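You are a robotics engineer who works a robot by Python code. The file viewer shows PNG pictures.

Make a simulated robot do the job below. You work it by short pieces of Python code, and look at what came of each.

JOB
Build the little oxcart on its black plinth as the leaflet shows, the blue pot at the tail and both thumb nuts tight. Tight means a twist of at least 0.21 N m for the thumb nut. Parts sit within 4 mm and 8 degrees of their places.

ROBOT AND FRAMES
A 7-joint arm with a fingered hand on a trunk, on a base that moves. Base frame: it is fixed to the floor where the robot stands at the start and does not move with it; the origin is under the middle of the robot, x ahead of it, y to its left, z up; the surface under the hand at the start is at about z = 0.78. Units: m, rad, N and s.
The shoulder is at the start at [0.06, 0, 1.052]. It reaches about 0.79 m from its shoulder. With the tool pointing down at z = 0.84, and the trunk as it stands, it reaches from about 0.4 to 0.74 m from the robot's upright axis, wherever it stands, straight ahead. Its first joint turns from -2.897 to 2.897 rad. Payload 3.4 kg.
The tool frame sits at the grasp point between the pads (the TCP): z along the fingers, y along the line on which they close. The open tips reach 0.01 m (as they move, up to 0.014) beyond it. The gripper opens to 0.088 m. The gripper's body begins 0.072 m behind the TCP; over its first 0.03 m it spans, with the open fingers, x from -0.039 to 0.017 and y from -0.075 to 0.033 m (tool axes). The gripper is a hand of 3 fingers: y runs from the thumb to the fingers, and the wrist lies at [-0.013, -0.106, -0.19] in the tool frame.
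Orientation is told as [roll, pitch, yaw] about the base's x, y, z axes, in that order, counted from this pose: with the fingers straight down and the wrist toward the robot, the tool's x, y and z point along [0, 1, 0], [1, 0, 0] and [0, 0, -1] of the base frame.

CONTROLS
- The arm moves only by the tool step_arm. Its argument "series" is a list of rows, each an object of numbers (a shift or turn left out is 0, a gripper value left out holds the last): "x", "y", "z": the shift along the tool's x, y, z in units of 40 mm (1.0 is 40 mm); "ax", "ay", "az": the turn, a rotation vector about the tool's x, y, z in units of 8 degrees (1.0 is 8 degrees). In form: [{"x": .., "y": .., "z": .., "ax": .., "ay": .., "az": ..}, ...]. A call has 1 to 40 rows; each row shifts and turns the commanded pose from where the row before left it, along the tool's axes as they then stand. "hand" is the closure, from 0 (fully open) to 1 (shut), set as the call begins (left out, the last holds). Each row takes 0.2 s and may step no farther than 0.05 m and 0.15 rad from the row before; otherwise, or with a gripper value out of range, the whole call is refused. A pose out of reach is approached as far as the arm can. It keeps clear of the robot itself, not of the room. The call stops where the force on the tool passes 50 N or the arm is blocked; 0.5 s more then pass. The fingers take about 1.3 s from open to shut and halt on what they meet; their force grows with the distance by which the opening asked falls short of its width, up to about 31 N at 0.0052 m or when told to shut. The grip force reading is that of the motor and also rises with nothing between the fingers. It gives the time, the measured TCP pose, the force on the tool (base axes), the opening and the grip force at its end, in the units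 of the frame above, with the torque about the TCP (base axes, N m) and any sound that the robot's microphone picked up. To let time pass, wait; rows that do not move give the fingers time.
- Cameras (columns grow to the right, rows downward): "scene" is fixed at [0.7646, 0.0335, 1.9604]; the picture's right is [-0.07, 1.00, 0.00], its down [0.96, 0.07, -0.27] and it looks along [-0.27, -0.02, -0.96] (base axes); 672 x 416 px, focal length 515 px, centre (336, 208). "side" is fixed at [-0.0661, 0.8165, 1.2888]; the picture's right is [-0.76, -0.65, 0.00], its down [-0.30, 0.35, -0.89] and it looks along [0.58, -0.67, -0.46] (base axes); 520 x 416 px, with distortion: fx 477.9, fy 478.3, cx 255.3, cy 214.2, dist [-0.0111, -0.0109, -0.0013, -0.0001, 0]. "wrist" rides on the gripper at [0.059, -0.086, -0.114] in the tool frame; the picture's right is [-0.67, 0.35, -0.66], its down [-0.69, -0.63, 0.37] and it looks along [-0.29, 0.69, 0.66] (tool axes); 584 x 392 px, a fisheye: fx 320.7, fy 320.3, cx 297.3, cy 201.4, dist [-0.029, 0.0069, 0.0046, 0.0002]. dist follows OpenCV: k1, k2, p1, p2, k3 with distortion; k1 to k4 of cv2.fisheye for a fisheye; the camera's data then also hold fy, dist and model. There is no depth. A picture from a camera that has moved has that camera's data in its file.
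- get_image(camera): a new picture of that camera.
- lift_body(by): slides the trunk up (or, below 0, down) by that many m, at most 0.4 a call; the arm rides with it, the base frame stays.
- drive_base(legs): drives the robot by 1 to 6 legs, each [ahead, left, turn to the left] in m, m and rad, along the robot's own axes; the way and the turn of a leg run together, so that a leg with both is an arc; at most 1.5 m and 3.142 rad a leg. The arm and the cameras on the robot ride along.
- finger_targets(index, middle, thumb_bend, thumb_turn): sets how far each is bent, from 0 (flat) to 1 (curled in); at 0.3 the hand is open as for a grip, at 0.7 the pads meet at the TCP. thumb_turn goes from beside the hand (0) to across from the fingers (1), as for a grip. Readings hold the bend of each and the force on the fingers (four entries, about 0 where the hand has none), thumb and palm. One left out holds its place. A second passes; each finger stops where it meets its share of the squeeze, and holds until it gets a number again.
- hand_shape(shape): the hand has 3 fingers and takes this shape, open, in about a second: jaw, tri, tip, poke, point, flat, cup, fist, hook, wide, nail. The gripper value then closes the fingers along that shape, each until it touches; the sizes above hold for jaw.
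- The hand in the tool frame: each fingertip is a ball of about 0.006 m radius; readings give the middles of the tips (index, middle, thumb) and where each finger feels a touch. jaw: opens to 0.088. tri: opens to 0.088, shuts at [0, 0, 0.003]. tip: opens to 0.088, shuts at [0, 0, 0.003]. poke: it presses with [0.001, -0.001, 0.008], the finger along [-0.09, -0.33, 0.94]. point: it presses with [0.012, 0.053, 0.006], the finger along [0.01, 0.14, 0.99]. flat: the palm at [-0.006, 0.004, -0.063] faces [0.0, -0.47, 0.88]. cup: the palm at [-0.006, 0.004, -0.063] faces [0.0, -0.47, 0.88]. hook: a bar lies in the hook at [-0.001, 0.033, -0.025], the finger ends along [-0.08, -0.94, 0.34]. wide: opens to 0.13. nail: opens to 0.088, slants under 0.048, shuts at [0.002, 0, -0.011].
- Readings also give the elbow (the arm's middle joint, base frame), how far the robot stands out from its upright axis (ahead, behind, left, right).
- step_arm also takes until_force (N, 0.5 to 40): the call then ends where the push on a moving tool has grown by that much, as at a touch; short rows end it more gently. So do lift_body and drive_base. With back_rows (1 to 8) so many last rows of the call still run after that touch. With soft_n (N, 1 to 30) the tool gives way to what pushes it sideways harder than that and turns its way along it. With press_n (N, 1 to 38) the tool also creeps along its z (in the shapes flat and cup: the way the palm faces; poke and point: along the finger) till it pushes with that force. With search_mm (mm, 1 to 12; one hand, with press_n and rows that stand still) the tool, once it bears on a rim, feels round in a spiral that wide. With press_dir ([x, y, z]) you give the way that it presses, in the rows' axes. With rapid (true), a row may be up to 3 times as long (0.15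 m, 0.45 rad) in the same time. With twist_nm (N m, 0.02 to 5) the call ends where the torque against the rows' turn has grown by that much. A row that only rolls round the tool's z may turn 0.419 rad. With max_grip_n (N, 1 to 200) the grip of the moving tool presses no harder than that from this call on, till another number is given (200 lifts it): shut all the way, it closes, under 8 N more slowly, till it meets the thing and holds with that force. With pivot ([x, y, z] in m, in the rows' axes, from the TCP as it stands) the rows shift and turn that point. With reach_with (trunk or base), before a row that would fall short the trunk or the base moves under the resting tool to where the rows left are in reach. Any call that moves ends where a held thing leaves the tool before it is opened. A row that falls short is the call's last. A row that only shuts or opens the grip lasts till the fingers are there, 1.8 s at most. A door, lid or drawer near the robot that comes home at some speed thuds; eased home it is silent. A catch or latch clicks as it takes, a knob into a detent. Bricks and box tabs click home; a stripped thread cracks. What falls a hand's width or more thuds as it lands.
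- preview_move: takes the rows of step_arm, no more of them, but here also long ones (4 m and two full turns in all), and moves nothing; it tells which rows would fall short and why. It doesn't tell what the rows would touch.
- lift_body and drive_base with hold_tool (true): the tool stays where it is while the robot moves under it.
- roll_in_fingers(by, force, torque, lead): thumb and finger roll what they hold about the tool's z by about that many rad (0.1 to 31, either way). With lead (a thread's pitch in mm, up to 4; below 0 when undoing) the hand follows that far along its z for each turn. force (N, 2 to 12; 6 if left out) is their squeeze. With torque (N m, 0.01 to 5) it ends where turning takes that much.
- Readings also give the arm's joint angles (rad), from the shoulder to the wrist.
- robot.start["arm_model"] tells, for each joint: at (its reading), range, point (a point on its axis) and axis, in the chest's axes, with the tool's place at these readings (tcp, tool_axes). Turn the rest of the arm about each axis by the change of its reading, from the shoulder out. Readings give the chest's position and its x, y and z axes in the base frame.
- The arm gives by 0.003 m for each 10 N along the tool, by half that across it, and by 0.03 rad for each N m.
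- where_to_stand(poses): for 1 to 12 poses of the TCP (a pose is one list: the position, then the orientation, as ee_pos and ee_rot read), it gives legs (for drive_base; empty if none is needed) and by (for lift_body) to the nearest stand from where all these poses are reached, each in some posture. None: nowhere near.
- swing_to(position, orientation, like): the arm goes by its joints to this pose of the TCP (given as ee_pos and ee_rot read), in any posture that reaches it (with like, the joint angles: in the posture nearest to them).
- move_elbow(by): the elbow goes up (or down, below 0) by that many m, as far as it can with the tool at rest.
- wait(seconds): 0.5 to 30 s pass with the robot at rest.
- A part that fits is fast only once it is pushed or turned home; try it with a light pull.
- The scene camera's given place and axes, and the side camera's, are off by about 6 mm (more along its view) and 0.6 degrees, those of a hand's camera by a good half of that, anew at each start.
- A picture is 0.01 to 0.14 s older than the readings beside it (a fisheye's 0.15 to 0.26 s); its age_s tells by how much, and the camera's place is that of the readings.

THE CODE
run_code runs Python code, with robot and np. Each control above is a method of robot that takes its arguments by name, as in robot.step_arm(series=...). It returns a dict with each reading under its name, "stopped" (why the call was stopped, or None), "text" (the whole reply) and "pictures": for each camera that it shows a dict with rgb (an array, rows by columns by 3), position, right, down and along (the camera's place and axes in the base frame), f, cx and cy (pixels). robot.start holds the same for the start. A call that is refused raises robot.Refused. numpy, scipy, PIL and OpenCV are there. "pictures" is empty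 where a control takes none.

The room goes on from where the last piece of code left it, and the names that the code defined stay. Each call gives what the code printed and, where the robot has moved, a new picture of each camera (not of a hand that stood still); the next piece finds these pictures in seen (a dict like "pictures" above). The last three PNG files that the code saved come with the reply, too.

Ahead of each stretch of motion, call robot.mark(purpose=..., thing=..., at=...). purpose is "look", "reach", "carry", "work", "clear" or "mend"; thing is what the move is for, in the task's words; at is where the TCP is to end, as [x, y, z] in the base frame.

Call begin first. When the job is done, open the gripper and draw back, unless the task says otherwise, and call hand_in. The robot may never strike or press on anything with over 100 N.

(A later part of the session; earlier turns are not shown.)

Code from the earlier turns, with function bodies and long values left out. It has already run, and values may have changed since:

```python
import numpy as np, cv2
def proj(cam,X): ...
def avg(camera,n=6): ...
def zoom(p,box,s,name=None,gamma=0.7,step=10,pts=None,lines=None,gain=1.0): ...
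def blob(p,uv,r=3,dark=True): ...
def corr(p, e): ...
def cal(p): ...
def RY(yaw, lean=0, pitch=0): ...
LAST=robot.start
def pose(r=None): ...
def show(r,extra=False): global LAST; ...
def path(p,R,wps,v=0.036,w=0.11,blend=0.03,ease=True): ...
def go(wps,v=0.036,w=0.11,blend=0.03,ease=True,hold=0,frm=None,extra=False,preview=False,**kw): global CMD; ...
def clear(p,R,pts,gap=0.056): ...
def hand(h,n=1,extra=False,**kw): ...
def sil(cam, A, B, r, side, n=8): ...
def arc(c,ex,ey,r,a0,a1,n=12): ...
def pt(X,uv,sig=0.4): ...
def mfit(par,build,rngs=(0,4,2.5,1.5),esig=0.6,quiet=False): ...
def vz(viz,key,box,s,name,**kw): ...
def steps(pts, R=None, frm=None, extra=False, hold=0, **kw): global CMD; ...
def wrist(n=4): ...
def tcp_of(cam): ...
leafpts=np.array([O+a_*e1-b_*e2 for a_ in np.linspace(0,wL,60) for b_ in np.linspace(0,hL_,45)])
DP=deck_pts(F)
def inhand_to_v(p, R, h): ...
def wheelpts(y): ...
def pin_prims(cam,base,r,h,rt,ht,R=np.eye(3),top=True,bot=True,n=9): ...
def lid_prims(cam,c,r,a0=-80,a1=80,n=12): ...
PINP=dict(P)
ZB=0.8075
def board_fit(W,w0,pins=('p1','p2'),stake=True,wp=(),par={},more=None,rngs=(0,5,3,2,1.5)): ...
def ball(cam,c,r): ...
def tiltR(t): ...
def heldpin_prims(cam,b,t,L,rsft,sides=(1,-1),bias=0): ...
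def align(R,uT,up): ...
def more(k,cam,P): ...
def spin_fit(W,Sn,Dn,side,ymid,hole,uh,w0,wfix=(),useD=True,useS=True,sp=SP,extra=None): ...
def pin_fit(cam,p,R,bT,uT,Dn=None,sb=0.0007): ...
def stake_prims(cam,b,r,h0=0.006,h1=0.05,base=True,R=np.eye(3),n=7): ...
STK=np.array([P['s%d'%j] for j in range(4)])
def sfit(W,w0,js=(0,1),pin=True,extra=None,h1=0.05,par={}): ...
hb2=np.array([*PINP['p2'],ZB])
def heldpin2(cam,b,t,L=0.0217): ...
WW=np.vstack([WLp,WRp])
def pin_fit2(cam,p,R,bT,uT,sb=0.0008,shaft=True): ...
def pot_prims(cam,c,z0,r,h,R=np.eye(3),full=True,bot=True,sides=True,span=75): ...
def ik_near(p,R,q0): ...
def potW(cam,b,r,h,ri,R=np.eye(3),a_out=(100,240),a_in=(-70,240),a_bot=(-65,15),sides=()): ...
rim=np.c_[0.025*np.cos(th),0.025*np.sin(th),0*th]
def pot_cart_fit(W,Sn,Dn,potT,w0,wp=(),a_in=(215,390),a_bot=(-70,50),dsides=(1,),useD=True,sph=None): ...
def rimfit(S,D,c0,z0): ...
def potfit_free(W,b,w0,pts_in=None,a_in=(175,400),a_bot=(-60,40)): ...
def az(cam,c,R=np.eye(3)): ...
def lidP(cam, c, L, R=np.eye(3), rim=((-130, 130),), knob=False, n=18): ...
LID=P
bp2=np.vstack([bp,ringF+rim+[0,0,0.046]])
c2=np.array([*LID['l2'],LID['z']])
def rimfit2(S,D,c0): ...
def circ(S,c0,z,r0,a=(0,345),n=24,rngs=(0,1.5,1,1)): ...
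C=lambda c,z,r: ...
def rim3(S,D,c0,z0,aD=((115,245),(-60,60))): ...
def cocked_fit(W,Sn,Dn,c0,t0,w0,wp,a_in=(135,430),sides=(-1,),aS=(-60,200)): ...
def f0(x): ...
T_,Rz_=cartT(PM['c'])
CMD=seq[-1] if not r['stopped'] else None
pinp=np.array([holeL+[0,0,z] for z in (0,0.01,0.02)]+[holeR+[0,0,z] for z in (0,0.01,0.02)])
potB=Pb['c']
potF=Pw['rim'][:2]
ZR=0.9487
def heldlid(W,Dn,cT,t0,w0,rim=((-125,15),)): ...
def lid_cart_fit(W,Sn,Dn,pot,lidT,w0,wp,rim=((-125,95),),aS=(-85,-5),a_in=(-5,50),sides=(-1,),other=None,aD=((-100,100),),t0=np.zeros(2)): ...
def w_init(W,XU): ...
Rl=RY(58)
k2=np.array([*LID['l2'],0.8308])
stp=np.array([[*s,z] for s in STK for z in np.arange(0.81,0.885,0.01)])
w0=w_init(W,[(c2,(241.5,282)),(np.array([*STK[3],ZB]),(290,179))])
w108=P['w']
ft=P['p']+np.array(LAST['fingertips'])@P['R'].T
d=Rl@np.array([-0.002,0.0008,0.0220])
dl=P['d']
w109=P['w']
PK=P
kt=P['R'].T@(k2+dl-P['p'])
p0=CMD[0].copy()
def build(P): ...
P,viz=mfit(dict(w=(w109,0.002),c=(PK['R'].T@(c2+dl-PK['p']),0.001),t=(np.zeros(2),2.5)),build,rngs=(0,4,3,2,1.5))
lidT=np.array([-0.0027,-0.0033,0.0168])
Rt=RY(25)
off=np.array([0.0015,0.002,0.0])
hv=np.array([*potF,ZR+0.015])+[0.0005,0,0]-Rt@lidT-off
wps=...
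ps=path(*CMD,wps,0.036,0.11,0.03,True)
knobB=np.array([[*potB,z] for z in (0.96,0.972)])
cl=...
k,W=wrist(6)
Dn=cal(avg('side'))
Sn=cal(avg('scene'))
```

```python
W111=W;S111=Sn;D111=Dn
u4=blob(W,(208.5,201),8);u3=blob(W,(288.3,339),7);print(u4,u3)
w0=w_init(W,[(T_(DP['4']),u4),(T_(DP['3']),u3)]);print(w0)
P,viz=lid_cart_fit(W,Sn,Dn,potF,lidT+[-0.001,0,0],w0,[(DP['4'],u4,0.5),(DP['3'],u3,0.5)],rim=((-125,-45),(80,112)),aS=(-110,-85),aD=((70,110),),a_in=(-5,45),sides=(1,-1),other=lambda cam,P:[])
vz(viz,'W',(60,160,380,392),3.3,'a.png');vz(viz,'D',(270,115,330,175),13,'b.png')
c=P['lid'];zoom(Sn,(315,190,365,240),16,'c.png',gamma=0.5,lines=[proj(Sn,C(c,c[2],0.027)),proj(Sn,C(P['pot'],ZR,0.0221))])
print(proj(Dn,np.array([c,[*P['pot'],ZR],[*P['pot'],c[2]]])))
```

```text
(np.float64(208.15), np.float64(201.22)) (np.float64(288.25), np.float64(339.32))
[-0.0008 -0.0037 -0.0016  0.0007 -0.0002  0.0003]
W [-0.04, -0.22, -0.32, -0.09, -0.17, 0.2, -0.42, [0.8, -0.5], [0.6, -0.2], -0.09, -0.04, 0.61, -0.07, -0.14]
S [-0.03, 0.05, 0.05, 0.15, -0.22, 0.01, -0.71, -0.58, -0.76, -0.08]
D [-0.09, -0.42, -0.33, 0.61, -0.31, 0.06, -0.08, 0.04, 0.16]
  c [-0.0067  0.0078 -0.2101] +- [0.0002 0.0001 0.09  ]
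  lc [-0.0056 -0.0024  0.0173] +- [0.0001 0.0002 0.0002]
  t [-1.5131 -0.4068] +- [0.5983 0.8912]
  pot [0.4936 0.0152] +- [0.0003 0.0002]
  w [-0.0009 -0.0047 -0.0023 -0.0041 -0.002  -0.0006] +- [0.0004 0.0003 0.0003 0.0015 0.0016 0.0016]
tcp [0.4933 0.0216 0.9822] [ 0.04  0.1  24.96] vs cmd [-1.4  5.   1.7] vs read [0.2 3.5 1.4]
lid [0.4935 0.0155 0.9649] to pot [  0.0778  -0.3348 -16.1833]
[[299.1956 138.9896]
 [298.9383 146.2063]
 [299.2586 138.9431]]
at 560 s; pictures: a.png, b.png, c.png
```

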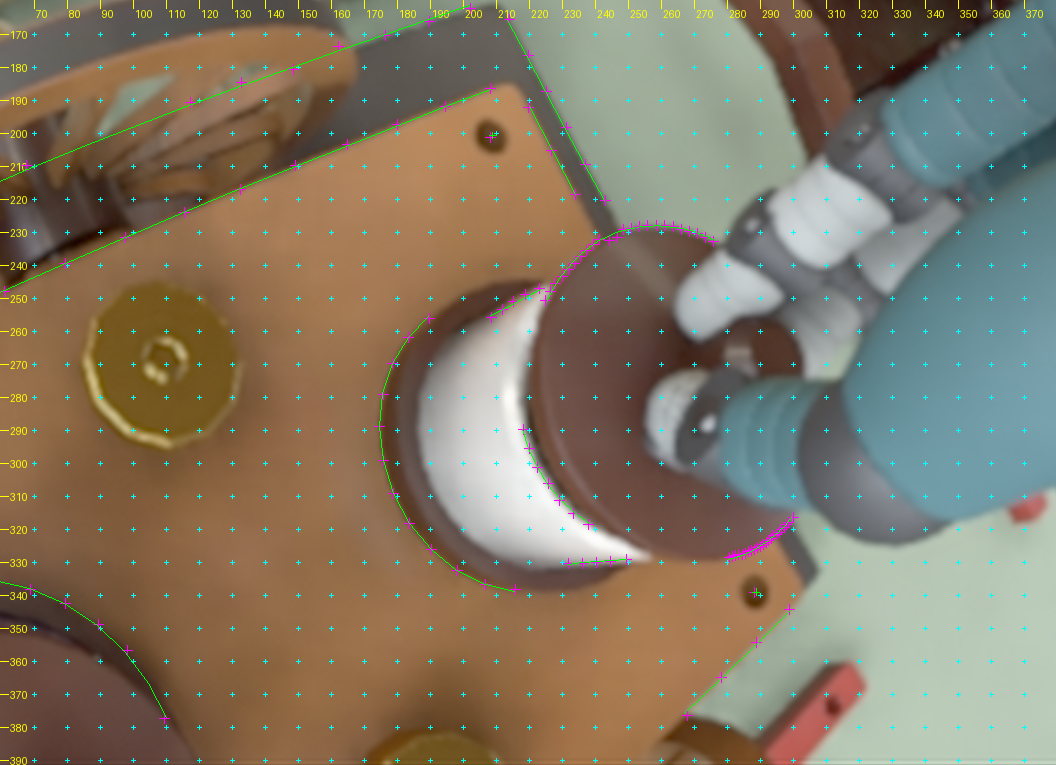

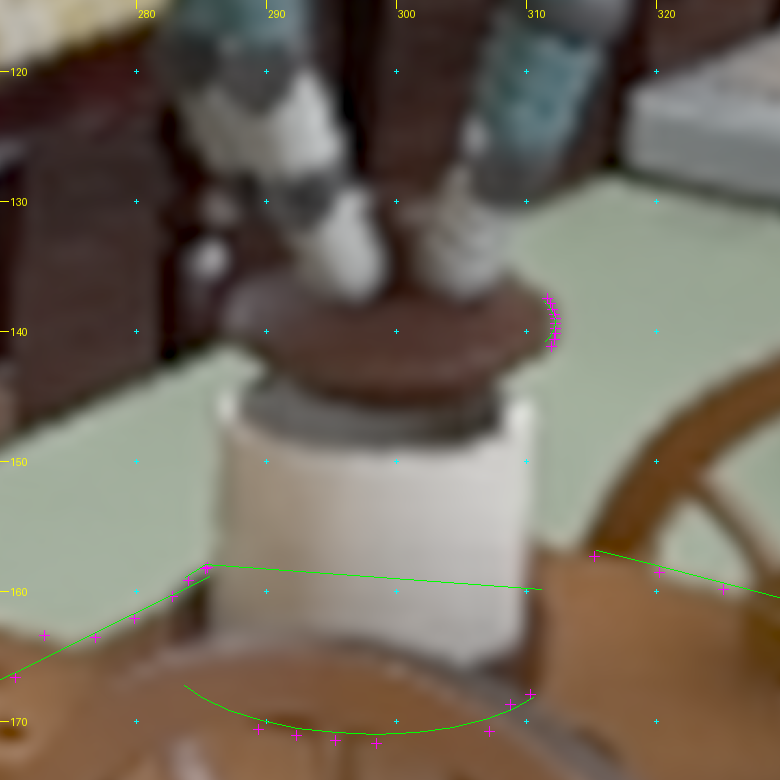

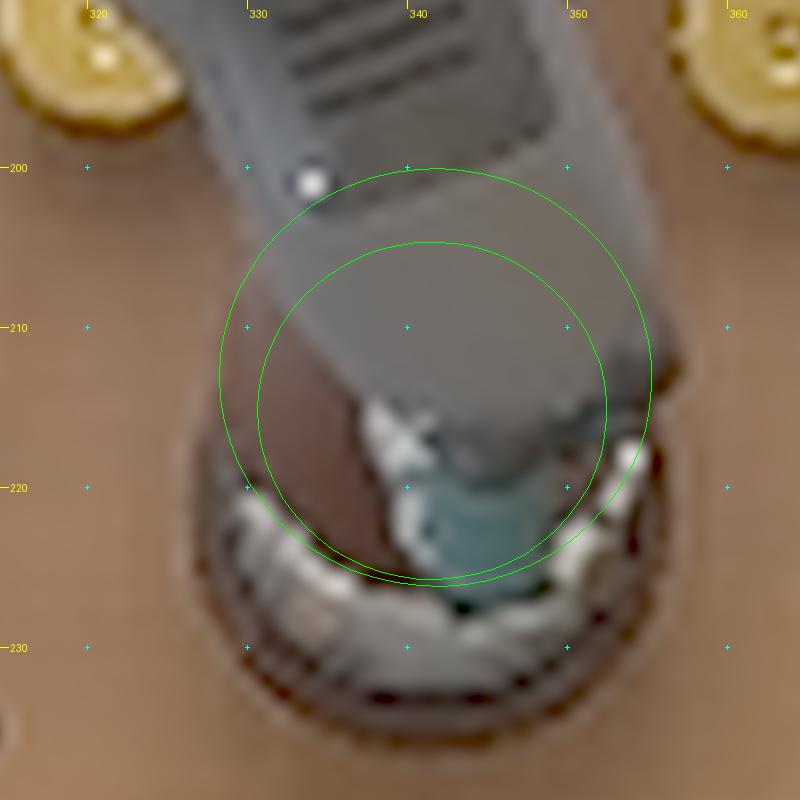

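```python
PLD2=P;p0=CMD[0].copy()+[0.0009,0.0002,0];rd0=pose()[0]
r=steps([p0+[0,0,-z] for z in (0.0025,0.005,0.007,0.009,0.011,0.0125,0.014,0.015,0.016,0.017,0.018)],hold=2,until_force=3.0)
print('moved',(pose()[0]-rd0)*1000)
k,W=wrist(4);print(k,LAST['fingertips'],LAST.get('touch'))
Dn=cal(avg('side'));Sn=cal(avg('scene'))
zoom(W,(160,200,330,350),6,'a.png',gamma=0.6,step=10);zoom(Dn,(270,115,330,175),13,'b.png',gamma=0.6,step=10);zoom(Sn,(315,190,365,240),16,'c.png',gamma=0.6,step=10)
```

```text
t 563.0 stop stopped in row 11: the force on the tool changed by as much as was asked; the commanded pose now lies on the row's line, as far along as the tool got pos [0.4941, 0.0185, 0.9668] rpy [ 0.   -0.34 25.1 ] F [1.1, 0.3, 1.7] T [0.04, -0.03, -0.01] gap 0.0057 grip 8.7 q [-1.95 -0.15 -1.96  2.13  0.4   0.4  -0.82]
  err mm [-1.6  1.6  4.3] ff [6.4, 7.6, 0.0, 0.0, 7.6, 0.0] meanF None
moved [  1.    0.4 -14. ]
W112 [[0.0044, 0.0031, 0.003], [-0.0103, 0.0055, 0.0028], [0.0002, -0.0155, 0.0024]] [[0.0006, 0.0011, 0.0028], [-0.0064, 0.0043, 0.0048], [-0.0005, -0.0111, 0.003]]
at 563 s; pictures: scene, wrist, side, a.png, b.png, c.png
```

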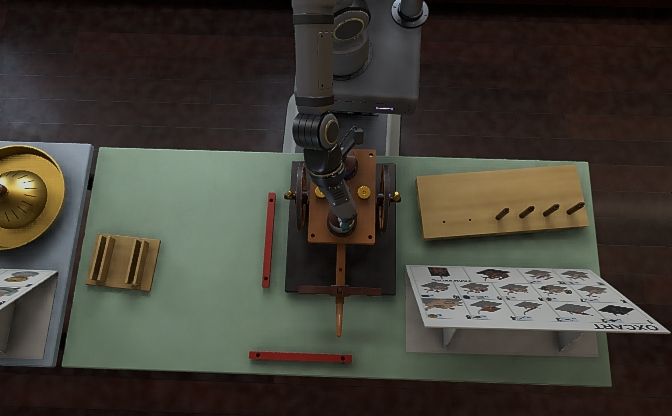

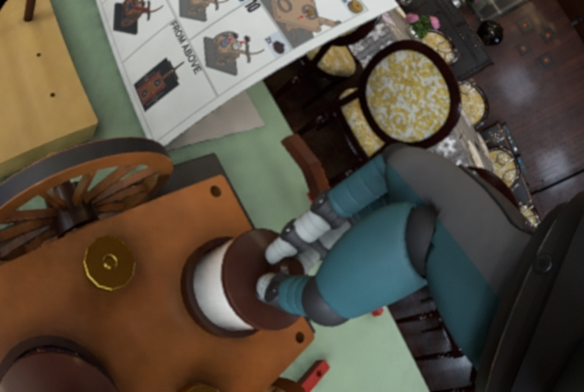

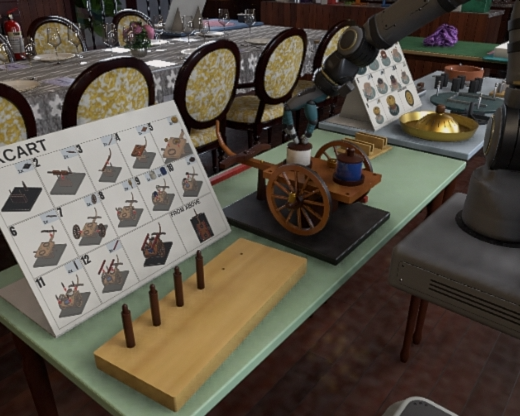

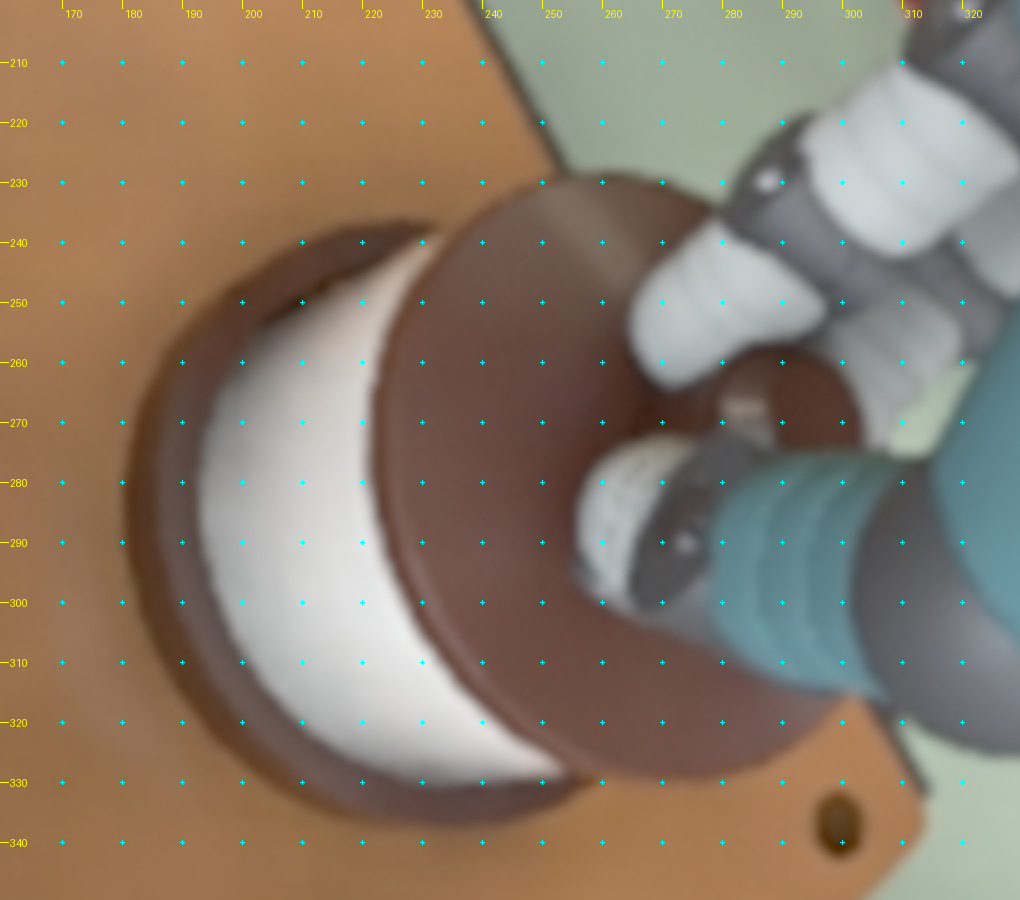

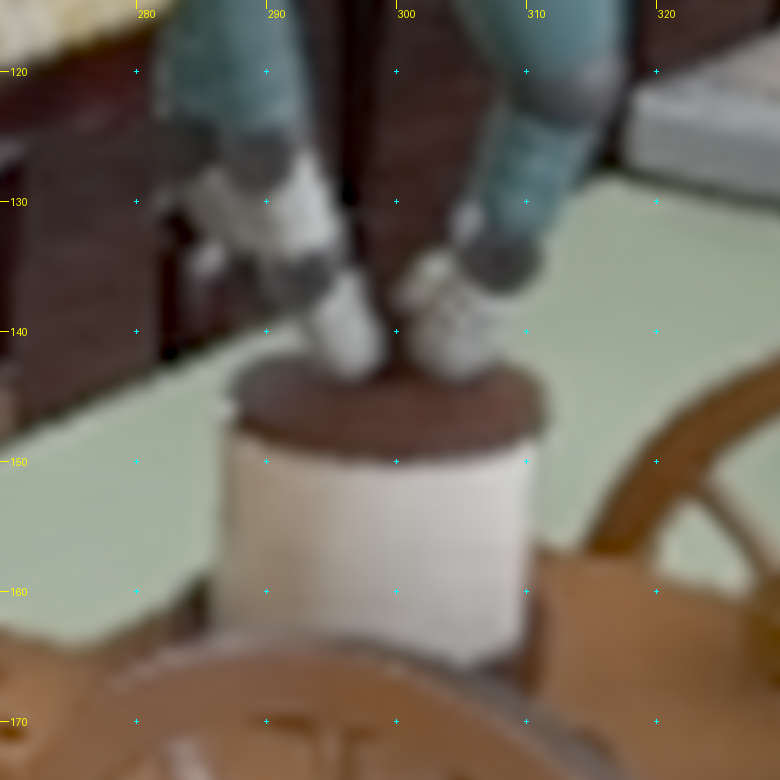

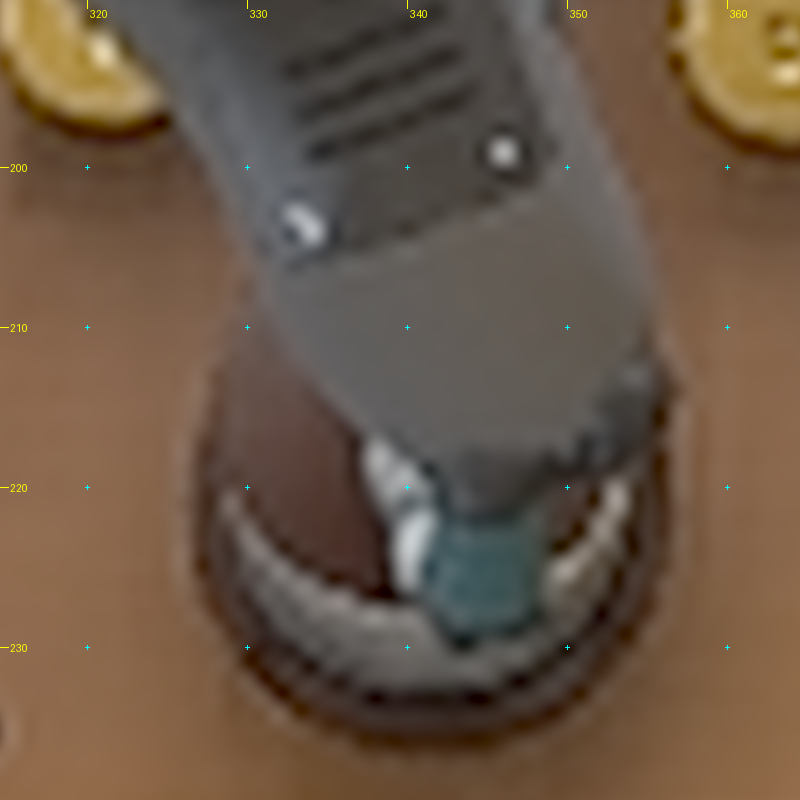

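```python
robot.mark(purpose='clear',thing='second lid',at=[0.494,0.018,0.995])
r=hand(0.62,n=2)
p,R=pose()
Rs=RY(45);off=np.array([-0.001,0.003,0.0005]);GS=np.array([-0.0018,-0.002,0.003]);ZG=0.853
tg=np.array([*STK[0],ZG])-Rs@GS-off;print(tg)
wps=[(p+[0,0,0.025],R),(np.array([0.48,0.11,1.0]),RY(30)),(np.array([0.438,0.34,0.95]),Rs),(tg+[0,0,0.06],Rs),(tg+[0,0,0.02],Rs)]
ps=path(p,R,wps,0.036,0.11,0.02,True)
cl=[clear(a,b,np.vstack([bp2,pinp,stp,leafpts]),0.034)[0] for a,b in ps+[(tg+off,Rs)]];print(cl)
assert min(cl)>5
robot.mark(purpose='reach',thing='stake',at=[float(v) for v in tg])
r=go(wps,frm=(p,R),hold=2,blend=0.02,v=0.036)
k,W=wrist(6);print(k,LAST['elbow'])
Dn=cal(avg('side'));Sn=cal(avg('scene',10))
zoom(W,(150,190,350,370),5,'a.png',step=10,gamma=0.6);zoom(Dn,(265,110,385,200),8,'b.png',gamma=0.6,step=10);zoom(Sn,(305,135,385,255),8,'c.png',gamma=0.6,step=10)
```

```text
t 564.6 stop None pos [0.4939, 0.0185, 0.9663] rpy [ 0.   -0.29 25.1 ] F [0.0, -0.1, 0.3] T [0.02, -0.01, 0.01] gap 0.0338 grip 0.1 q [-1.95 -0.15 -1.96  2.13  0.4   0.41 -0.82]
[0.4349 0.3718 0.8555]
[np.float64(20.2), np.float64(34.0), np.float64(48.2), np.float64(41.1), np.float64(40.5), np.float64(58.1), np.float64(85.3), np.float64(114.7), np.float64(106.9), np.float64(80.1), np.float64(57.2), np.float64(34.0), np.float64(16.6), np.float64(15.7), np.float64(14.4)]
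t 568.7 stop None pos [0.4357, 0.3703, 0.8754] rpy [ 0.23  0.17 45.09] F [0.2, 0.1, 0.1] T [0.01, 0.02, 0.0] gap 0.0334 grip 0.1 q [-1.36  0.69 -0.69  1.75  1.17  0.36 -0.88]
  rows 16 err mm [ 0.8 -1.5 -0.1] deg [0.04 0.28 0.09]
W113 [0.1427, 0.1569, 1.2344]
at 569 s; pictures: scene, wrist, side, a.png, b.png, c.png
```

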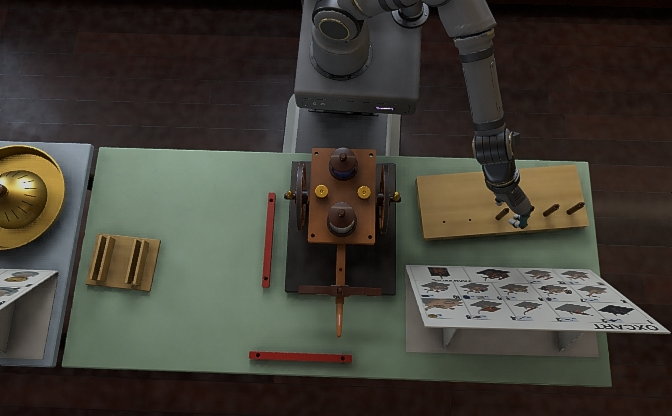

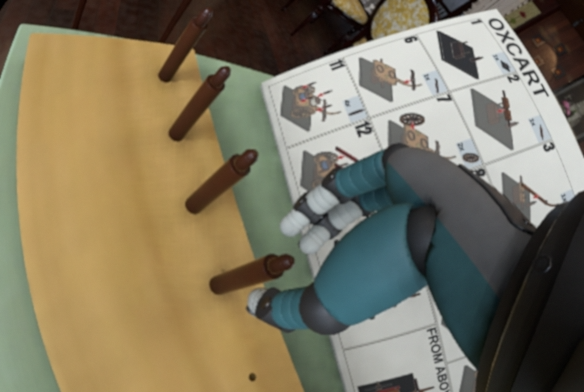

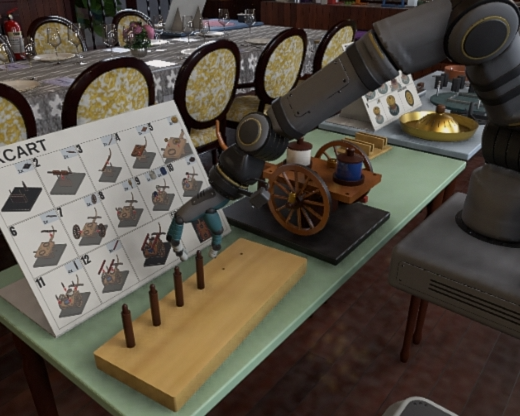

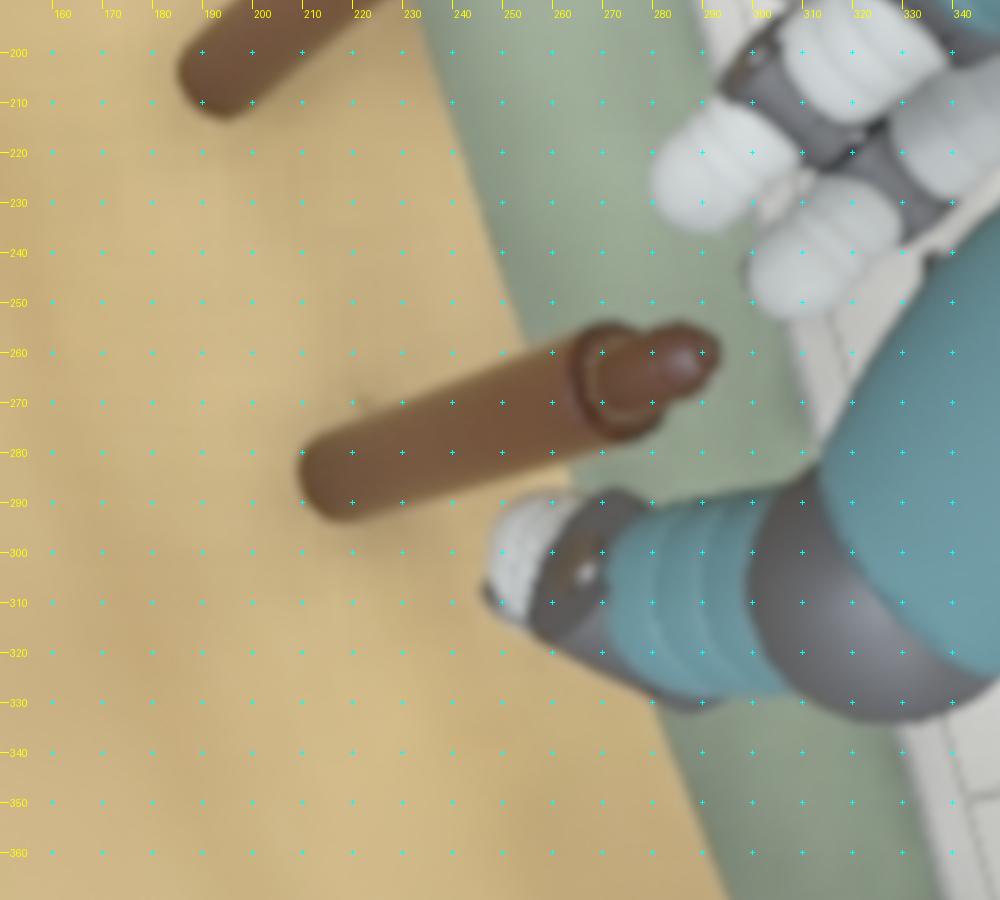

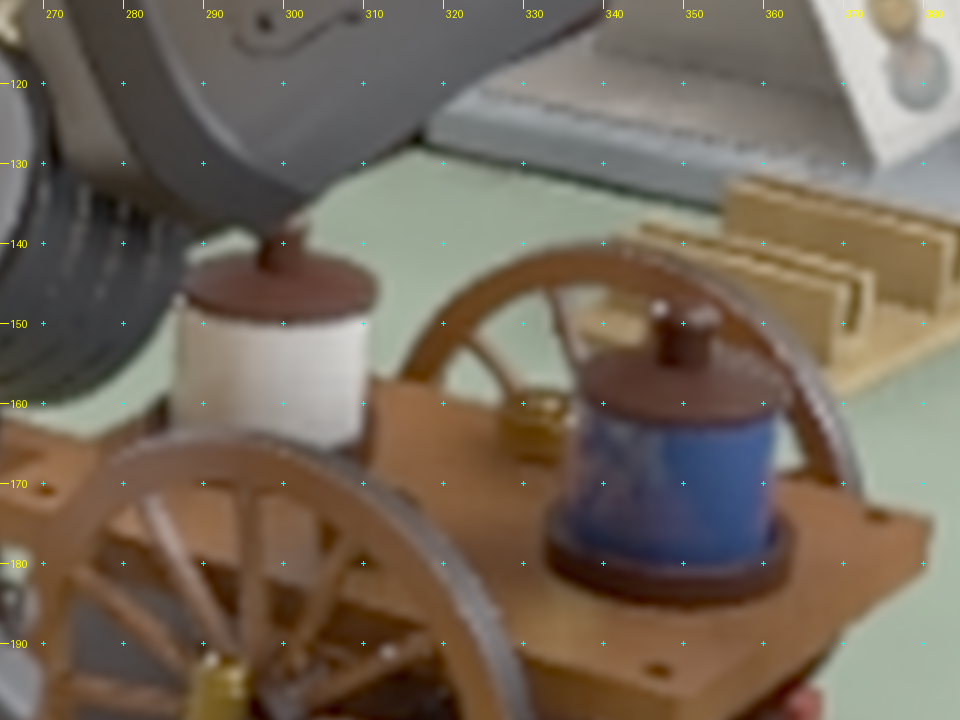

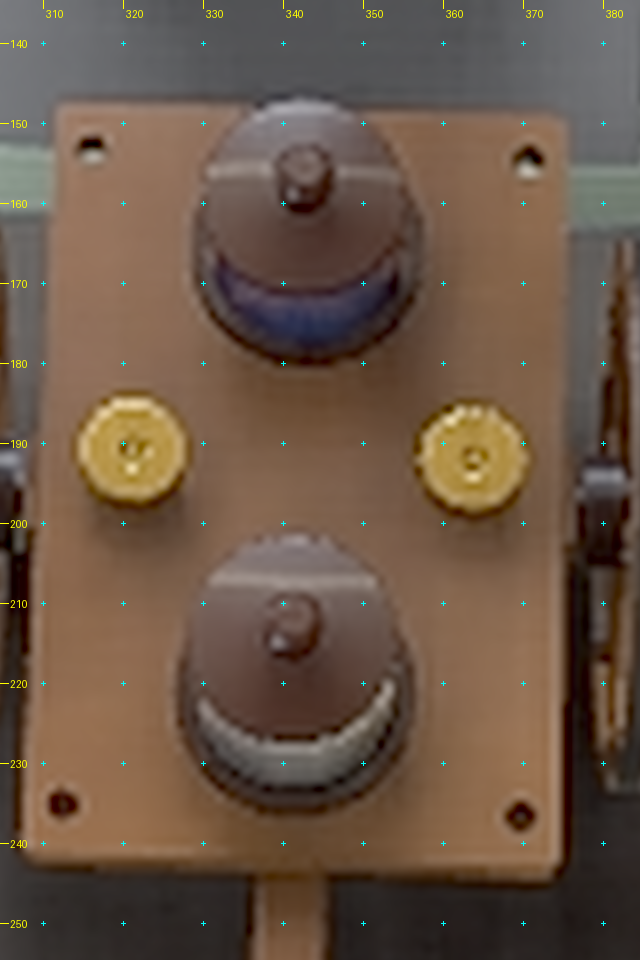

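```python
W113=W;S113=Sn;D113=Dn
w0=w_init(W,[(np.array([*STK[0],ZB]),(217,285)),(np.array([*STK[1],ZB]),(193,205)),(hb2,(252,377))])
def topP(cam,b,R,S,n=7):
    u=R[:,2];a=az(cam,b+S['hs']*u,R)
    return [arc(b+S['hs']*u,R[:,0],R[:,1],PINP['rs']-0.0002,a-70,a+70,n),arc(b+S['ht']*u,R[:,0],R[:,1],S['rt'],a+150,a+210,3)]+[sil(cam,b+(S['hs']+0.0065)*u,b+(S['hs']+0.009)*u,S['rn'],s,2) for s in (1,-1)]
P,viz=sfit(W,w0,js=(0,1,2,3),pin=False,h1=0.043,par=dict(hs=(0.060,0.002),ht=(0.0735,0.002),rt=(0.002,0.0003),rn=(0.004,0.0005)),extra=lambda cam,P:[pt(hb2,blob(W,(252,377),6),0.4)]+topP(cam,np.array([*STK[0],ZB]),np.eye(3),P)+topP(cam,np.array([*STK[1],ZB]),np.eye(3),P))
vz(viz,'W',(170,130,320,310),6,'a.png');STP=P
kt=P['R'].T@(np.array([*STK[0],ZG])-P['p']);print('stake in tool',kt)
```

```text
W [-0.07, -0.01, -0.06, -0.17, 0.17, 0.04, 0.0, 0.25, -0.1, -0.15, 0.09, -0.06, [0.3, 0.0], 0.6, 0.05, 0.23, -0.04, 0.33, -0.06, 0.06, 0.4]
  w [-0.0021 -0.0018  0.0004 -0.0019  0.0005 -0.0014] +- [0.0004 0.0003 0.0003 0.0014 0.0017 0.001 ]
  hs 0.0593 +- 0.0003
  ht 0.0731 +- 0.0004
  rt 0.002 +- 0.0003
  rn 0.0038 +- 0.0001
tcp [0.435  0.373  0.8746] [ 0.1912  0.2049 45.1053] vs cmd [ 0.1  1.2 -0.9] vs read [-0.7  2.7 -0.8]
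stake in tool [ 0.0001 -0.0014  0.0216]
at 569 s; pictures: a.png
```

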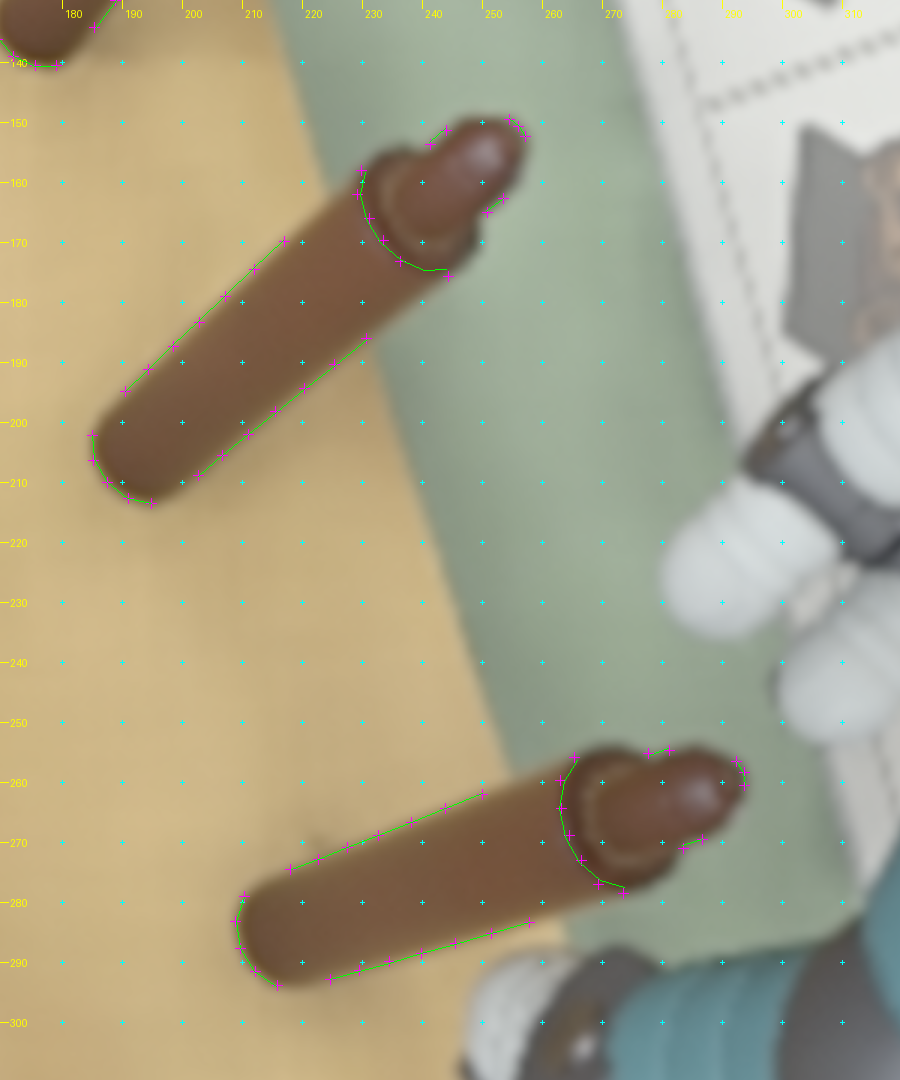

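```python
GS=np.array([-0.002,-0.0028,0.003])
d=Rs@(kt-GS);p0=CMD[0].copy();w_=P['w']
r=go([(p0+d*[1,1,0.45],Rs),(p0+d,Rs)],v=0.010,hold=2,until_force=3.5)
k,W=wrist(4);print(k,LAST['fingertips'])
P,viz=sfit(W,w_,js=(1,2),pin=False,h1=0.043,extra=lambda cam,P:stake_prims(cam,[*STK[0],ZB],PINP['rs'],h1=0.035))
PK=P;kt=P['R'].T@(np.array([*STK[0],ZG])-P['p']);print('stake in tool',kt)
vz(viz,'W',(170,110,350,330),4,'a.png')
assert np.linalg.norm(kt[:2]-GS[:2])<0.0016
r=hand(1.0,n=3,max_grip_n=10,extra=True)
k,W=wrist(4);print(k)
Dn=cal(avg('side'));zoom(W,(200,220,340,330),7,'b.png',gamma=0.6,step=10);zoom(Dn,(165,225,235,300),11,'c.png',gamma=0.6,step=10)
```

```text
t 570.2 stop None pos [0.4347, 0.3742, 0.8571] rpy [ 0.23  0.17 45.09] F [0.3, 0.0, 0.0] T [-0.01, -0.01, -0.03] gap 0.0334 grip 0.1 q [-1.31  0.71 -0.62  1.74  1.23  0.31 -0.95]
  rows 6 err mm [ 0.3 -0.1  0.2] deg [0.04 0.28 0.09]
W114 [[0.0049, 0.0228, 0.003], [-0.0099, 0.0229, 0.0031], [0.0001, -0.0226, 0.0027]]
W [-0.1, 0.03, 0.08, 0.0, 0.04, -0.03, -0.31, 0.12, -0.07]
  w [-0.0011 -0.003  -0.0002 -0.0014  0.0007 -0.0012] +- [0.0004 0.0004 0.0003 0.0018 0.0019 0.0015]
tcp [0.434  0.3757 0.8577] [ 0.1101  0.2341 45.0473] vs cmd [-0.3  1.5  0.8] vs read [-0.7  1.5  0.6]
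stake in tool [-0.0024 -0.0027  0.0047]
t 572.4 stop None pos [0.4346, 0.3743, 0.8571] rpy [ 0.23  0.17 45.09] F [0.0, 0.4, 0.0] T [-0.04, 0.05, 0.0] gap 0.0042 grip 9.6 q [-1.31  0.71 -0.62  1.74  1.23  0.31 -0.95]
time_s: 572.4
ee_pos: [0.4346, 0.3743, 0.8571]
ee_rot: [0.004, 0.003, 0.787]
contact_force: [0.0, 0.4, 0.0]
mean force: [-0.01, 0.07, 0.14]
torque: [-0.04, 0.05, 0.0]
finger_gap: 0.0042
grip_force: 9.6
shape: jaw
bend: [0.72, 0.66, 0.68, 1.0]
finger forces: [0.1, 4.7, 0.0, 0.0, 7.5, 0.0]
fingertips: [[0.0049, 0.0008, 0.0016], [-0.0095, 0.0102, 0.0021], [0.0007, -0.006, 0.0023]]
touch: [-, [-0.0078, 0.0057, 0.0032], [-0.0005, -0.0027, 0.0018]]
joint angles: [-1.311, 0.714, -0.618, 1.742, 1.23, 0.312, -0.946]
elbow: [0.1483, 0.1626, 1.2275]
joints allow a turn about the tool's z of: [1.92, -1.745]
trunk travel left (down, up): [-0.522, 0.068]
robot x, y, heading: [0.0217, -0.0207, -0.001]
stands out: [0.456, 0.253, 0.428, 0.262]
chest position: [0.0201, -0.0178, 1.049]
chest axes: [[1.0, 0.0004, 0.0004], [-0.0004, 1.0, -0.0012], [-0.0004, 0.0012, 1.0]]
W115
at 572 s; pictures: scene, wrist, side, a.png, b.png, c.png
```

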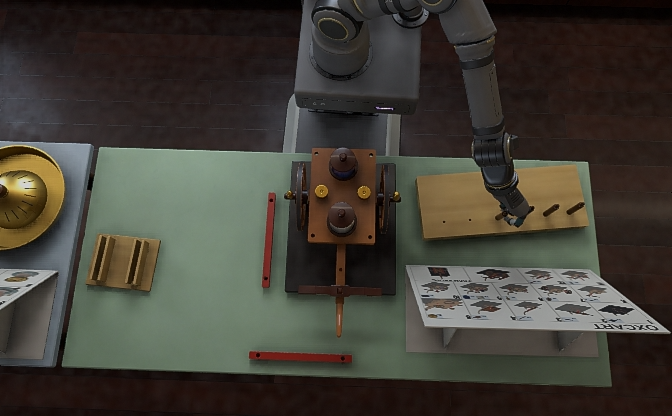

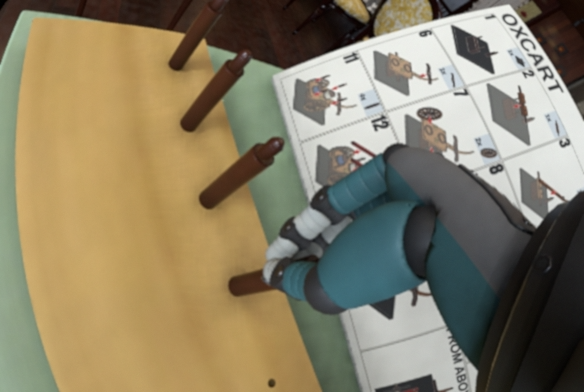

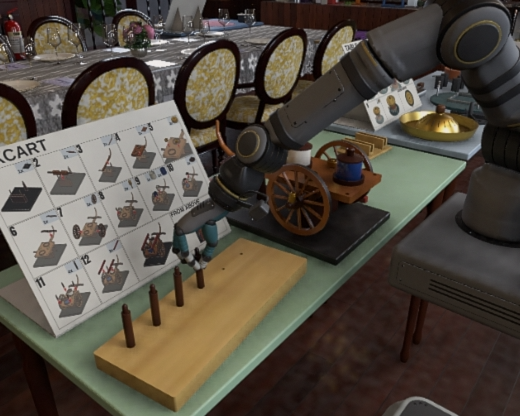

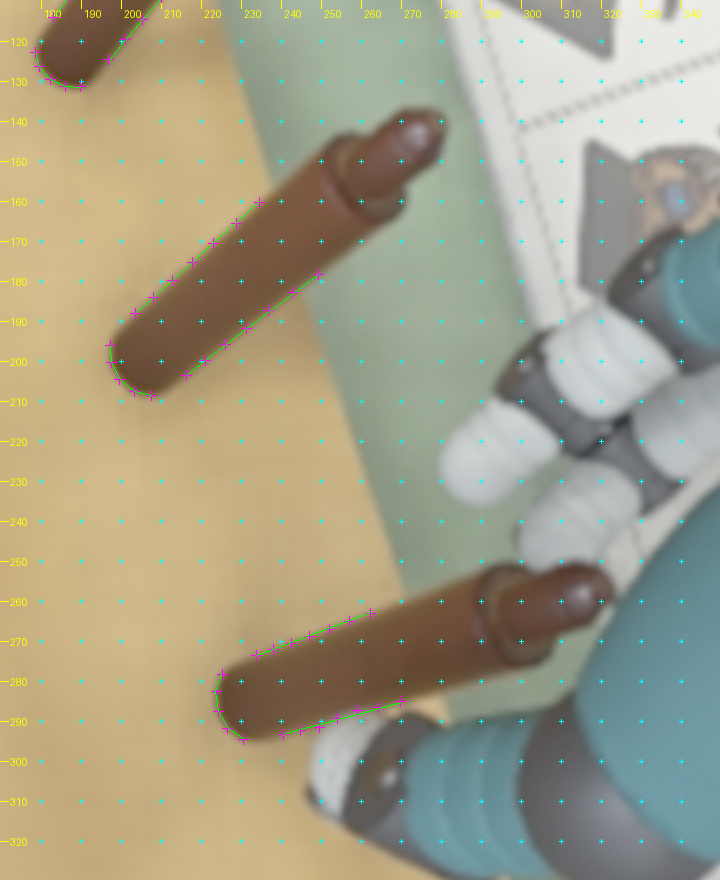

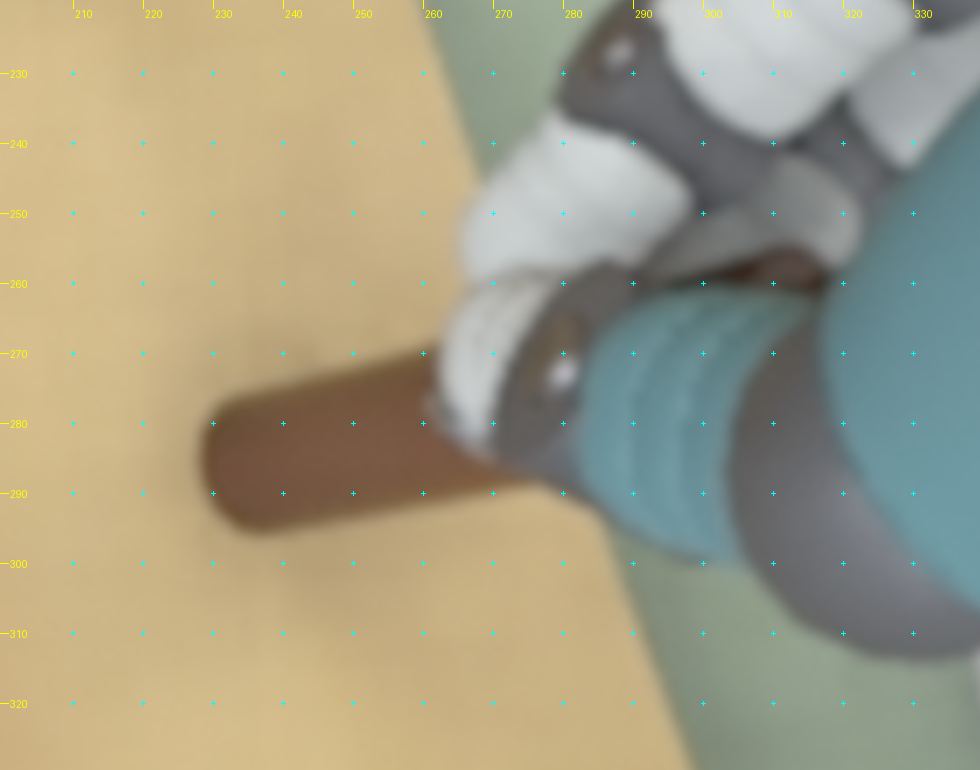

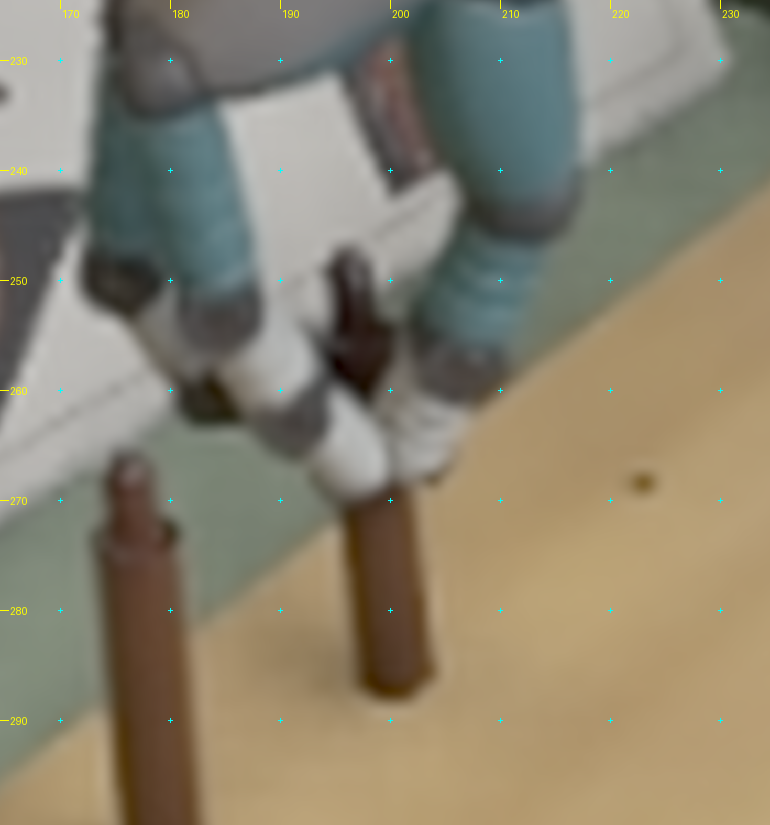

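```python
robot.mark(purpose='mend',thing='stake',at=[0.434,0.372,0.863])
r=hand(0.62,n=2)
GTs=np.array([0.0002,-0.0002,0.003]);ZG=0.8595
off=PK['p']-CMD[0]
tg=np.array([*STK[0],ZG])-Rs@GTs-off;print(tg,CMD[0])
r=go([(CMD[0]+[0,0,0.02],Rs),(tg+[0,0,0.037],Rs)],v=0.02)
r=show(robot.hand_shape(shape='tip'))
r=go([(tg+[0,0,0.028],Rs),(tg+[0,0,0.012],Rs)],v=0.008,hold=2,hand=0.66,max_grip_n=8)
k,W=wrist(4);print(k,LAST['fingertips'])
def stake_rel(W,w0,j,others,G,h1=0.04,extra=None):
    def ex(cam,P):
        b=np.array([*STK[j],ZB])+np.r_[P['d'],0];o=stake_prims(cam,b,PINP['rs'],h1=h1,R=tiltR(P['t']))
        return o+(extra(cam,P) if extra else [])
    P,viz=sfit(W,w0,js=others,pin=False,h1=0.043,par=dict(d=(np.zeros(2),0.0003),t=(np.zeros(2),0.5)),extra=ex)
    g=np.array([*STK[j],ZB])+np.r_[P['d'],0]+(ZG-ZB)*tiltR(P['t'])[:,2];kt=P['R'].T@(g-P['p']);print('stake in tool',kt,'to go',(kt-G)*1000);return P,viz,kt
P,viz,kt=stake_rel(W,PK['w'],0,(1,2),GTs);vz(viz,'W',(170,110,350,330),4,'a.png')
```

```text
t 574.0 stop None pos [0.4346, 0.3743, 0.8571] rpy [ 0.23  0.17 45.09] F [0.9, -0.5, -1.2] T [-0.03, 0.02, 0.02] gap 0.0337 grip 0.1 q [-1.31  0.71 -0.62  1.74  1.23  0.31 -0.95]
[0.4344 0.3706 0.8617] [0.4344 0.3743 0.8569]
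t 575.3 stop None pos [0.4349, 0.37, 0.8975] rpy [ 0.34  0.11 45.09] F [-0.4, 1.1, 0.8] T [-0.02, 0.0, 0.02] gap 0.0338 grip 0.0 q [-1.41  0.64 -0.75  1.75  1.07  0.4  -0.79]
  rows 4 err mm [ 0.5 -0.6 -1.2] deg [0.16 0.32 0.09]
t 576.2 stop None pos [0.4348, 0.3701, 0.8974] rpy [ 0.23  0.17 45.09] F [0.7, -0.3, 0.2] T [-0.04, 0.03, -0.01] gap 0.0777 grip 0.1 q [-1.41  0.64 -0.75  1.75  1.07  0.4  -0.79]
t 577.9 stop None pos [0.4332, 0.3701, 0.8744] rpy [ 0.23  0.17 45.09] F [-0.1, 1.0, -0.7] T [0.0, -0.01, -0.01] gap 0.0299 grip 0.0 q [-1.36  0.68 -0.69  1.75  1.18  0.35 -0.89]
  rows 7 err mm [-1.2 -0.5  0.7] deg [0.04 0.28 0.09]
W116 [[0.001, 0.0186, 0.0025], [-0.0086, -0.0043, -0.04], [0.0006, -0.0208, 0.0019]]
W [-0.26, 0.01, 0.05, -0.03, 0.14, 0.08, 0.06, 0.1, -0.2]
  w [-0.0013 -0.0029  0.0002 -0.0013  0.0008 -0.0002] +- [0.0004 0.0004 0.0006 0.0019 0.0019 0.0017]
  d [ 0.0003 -0.0003] +- [0.0002 0.0002]
  t [0.0595 0.0441] +- [0.3137 0.4903]
tcp [0.4334 0.3729 0.8735] [ 0.1541  0.3535 45.0884] vs cmd [-1.   2.2 -0.2] vs read [ 0.2  2.8 -0.9]
stake in tool [-0.0014 -0.0002  0.014 ] to go [-1.5894  0.0349 10.9828]
at 578 s; pictures: scene, wrist, side, a.png
```

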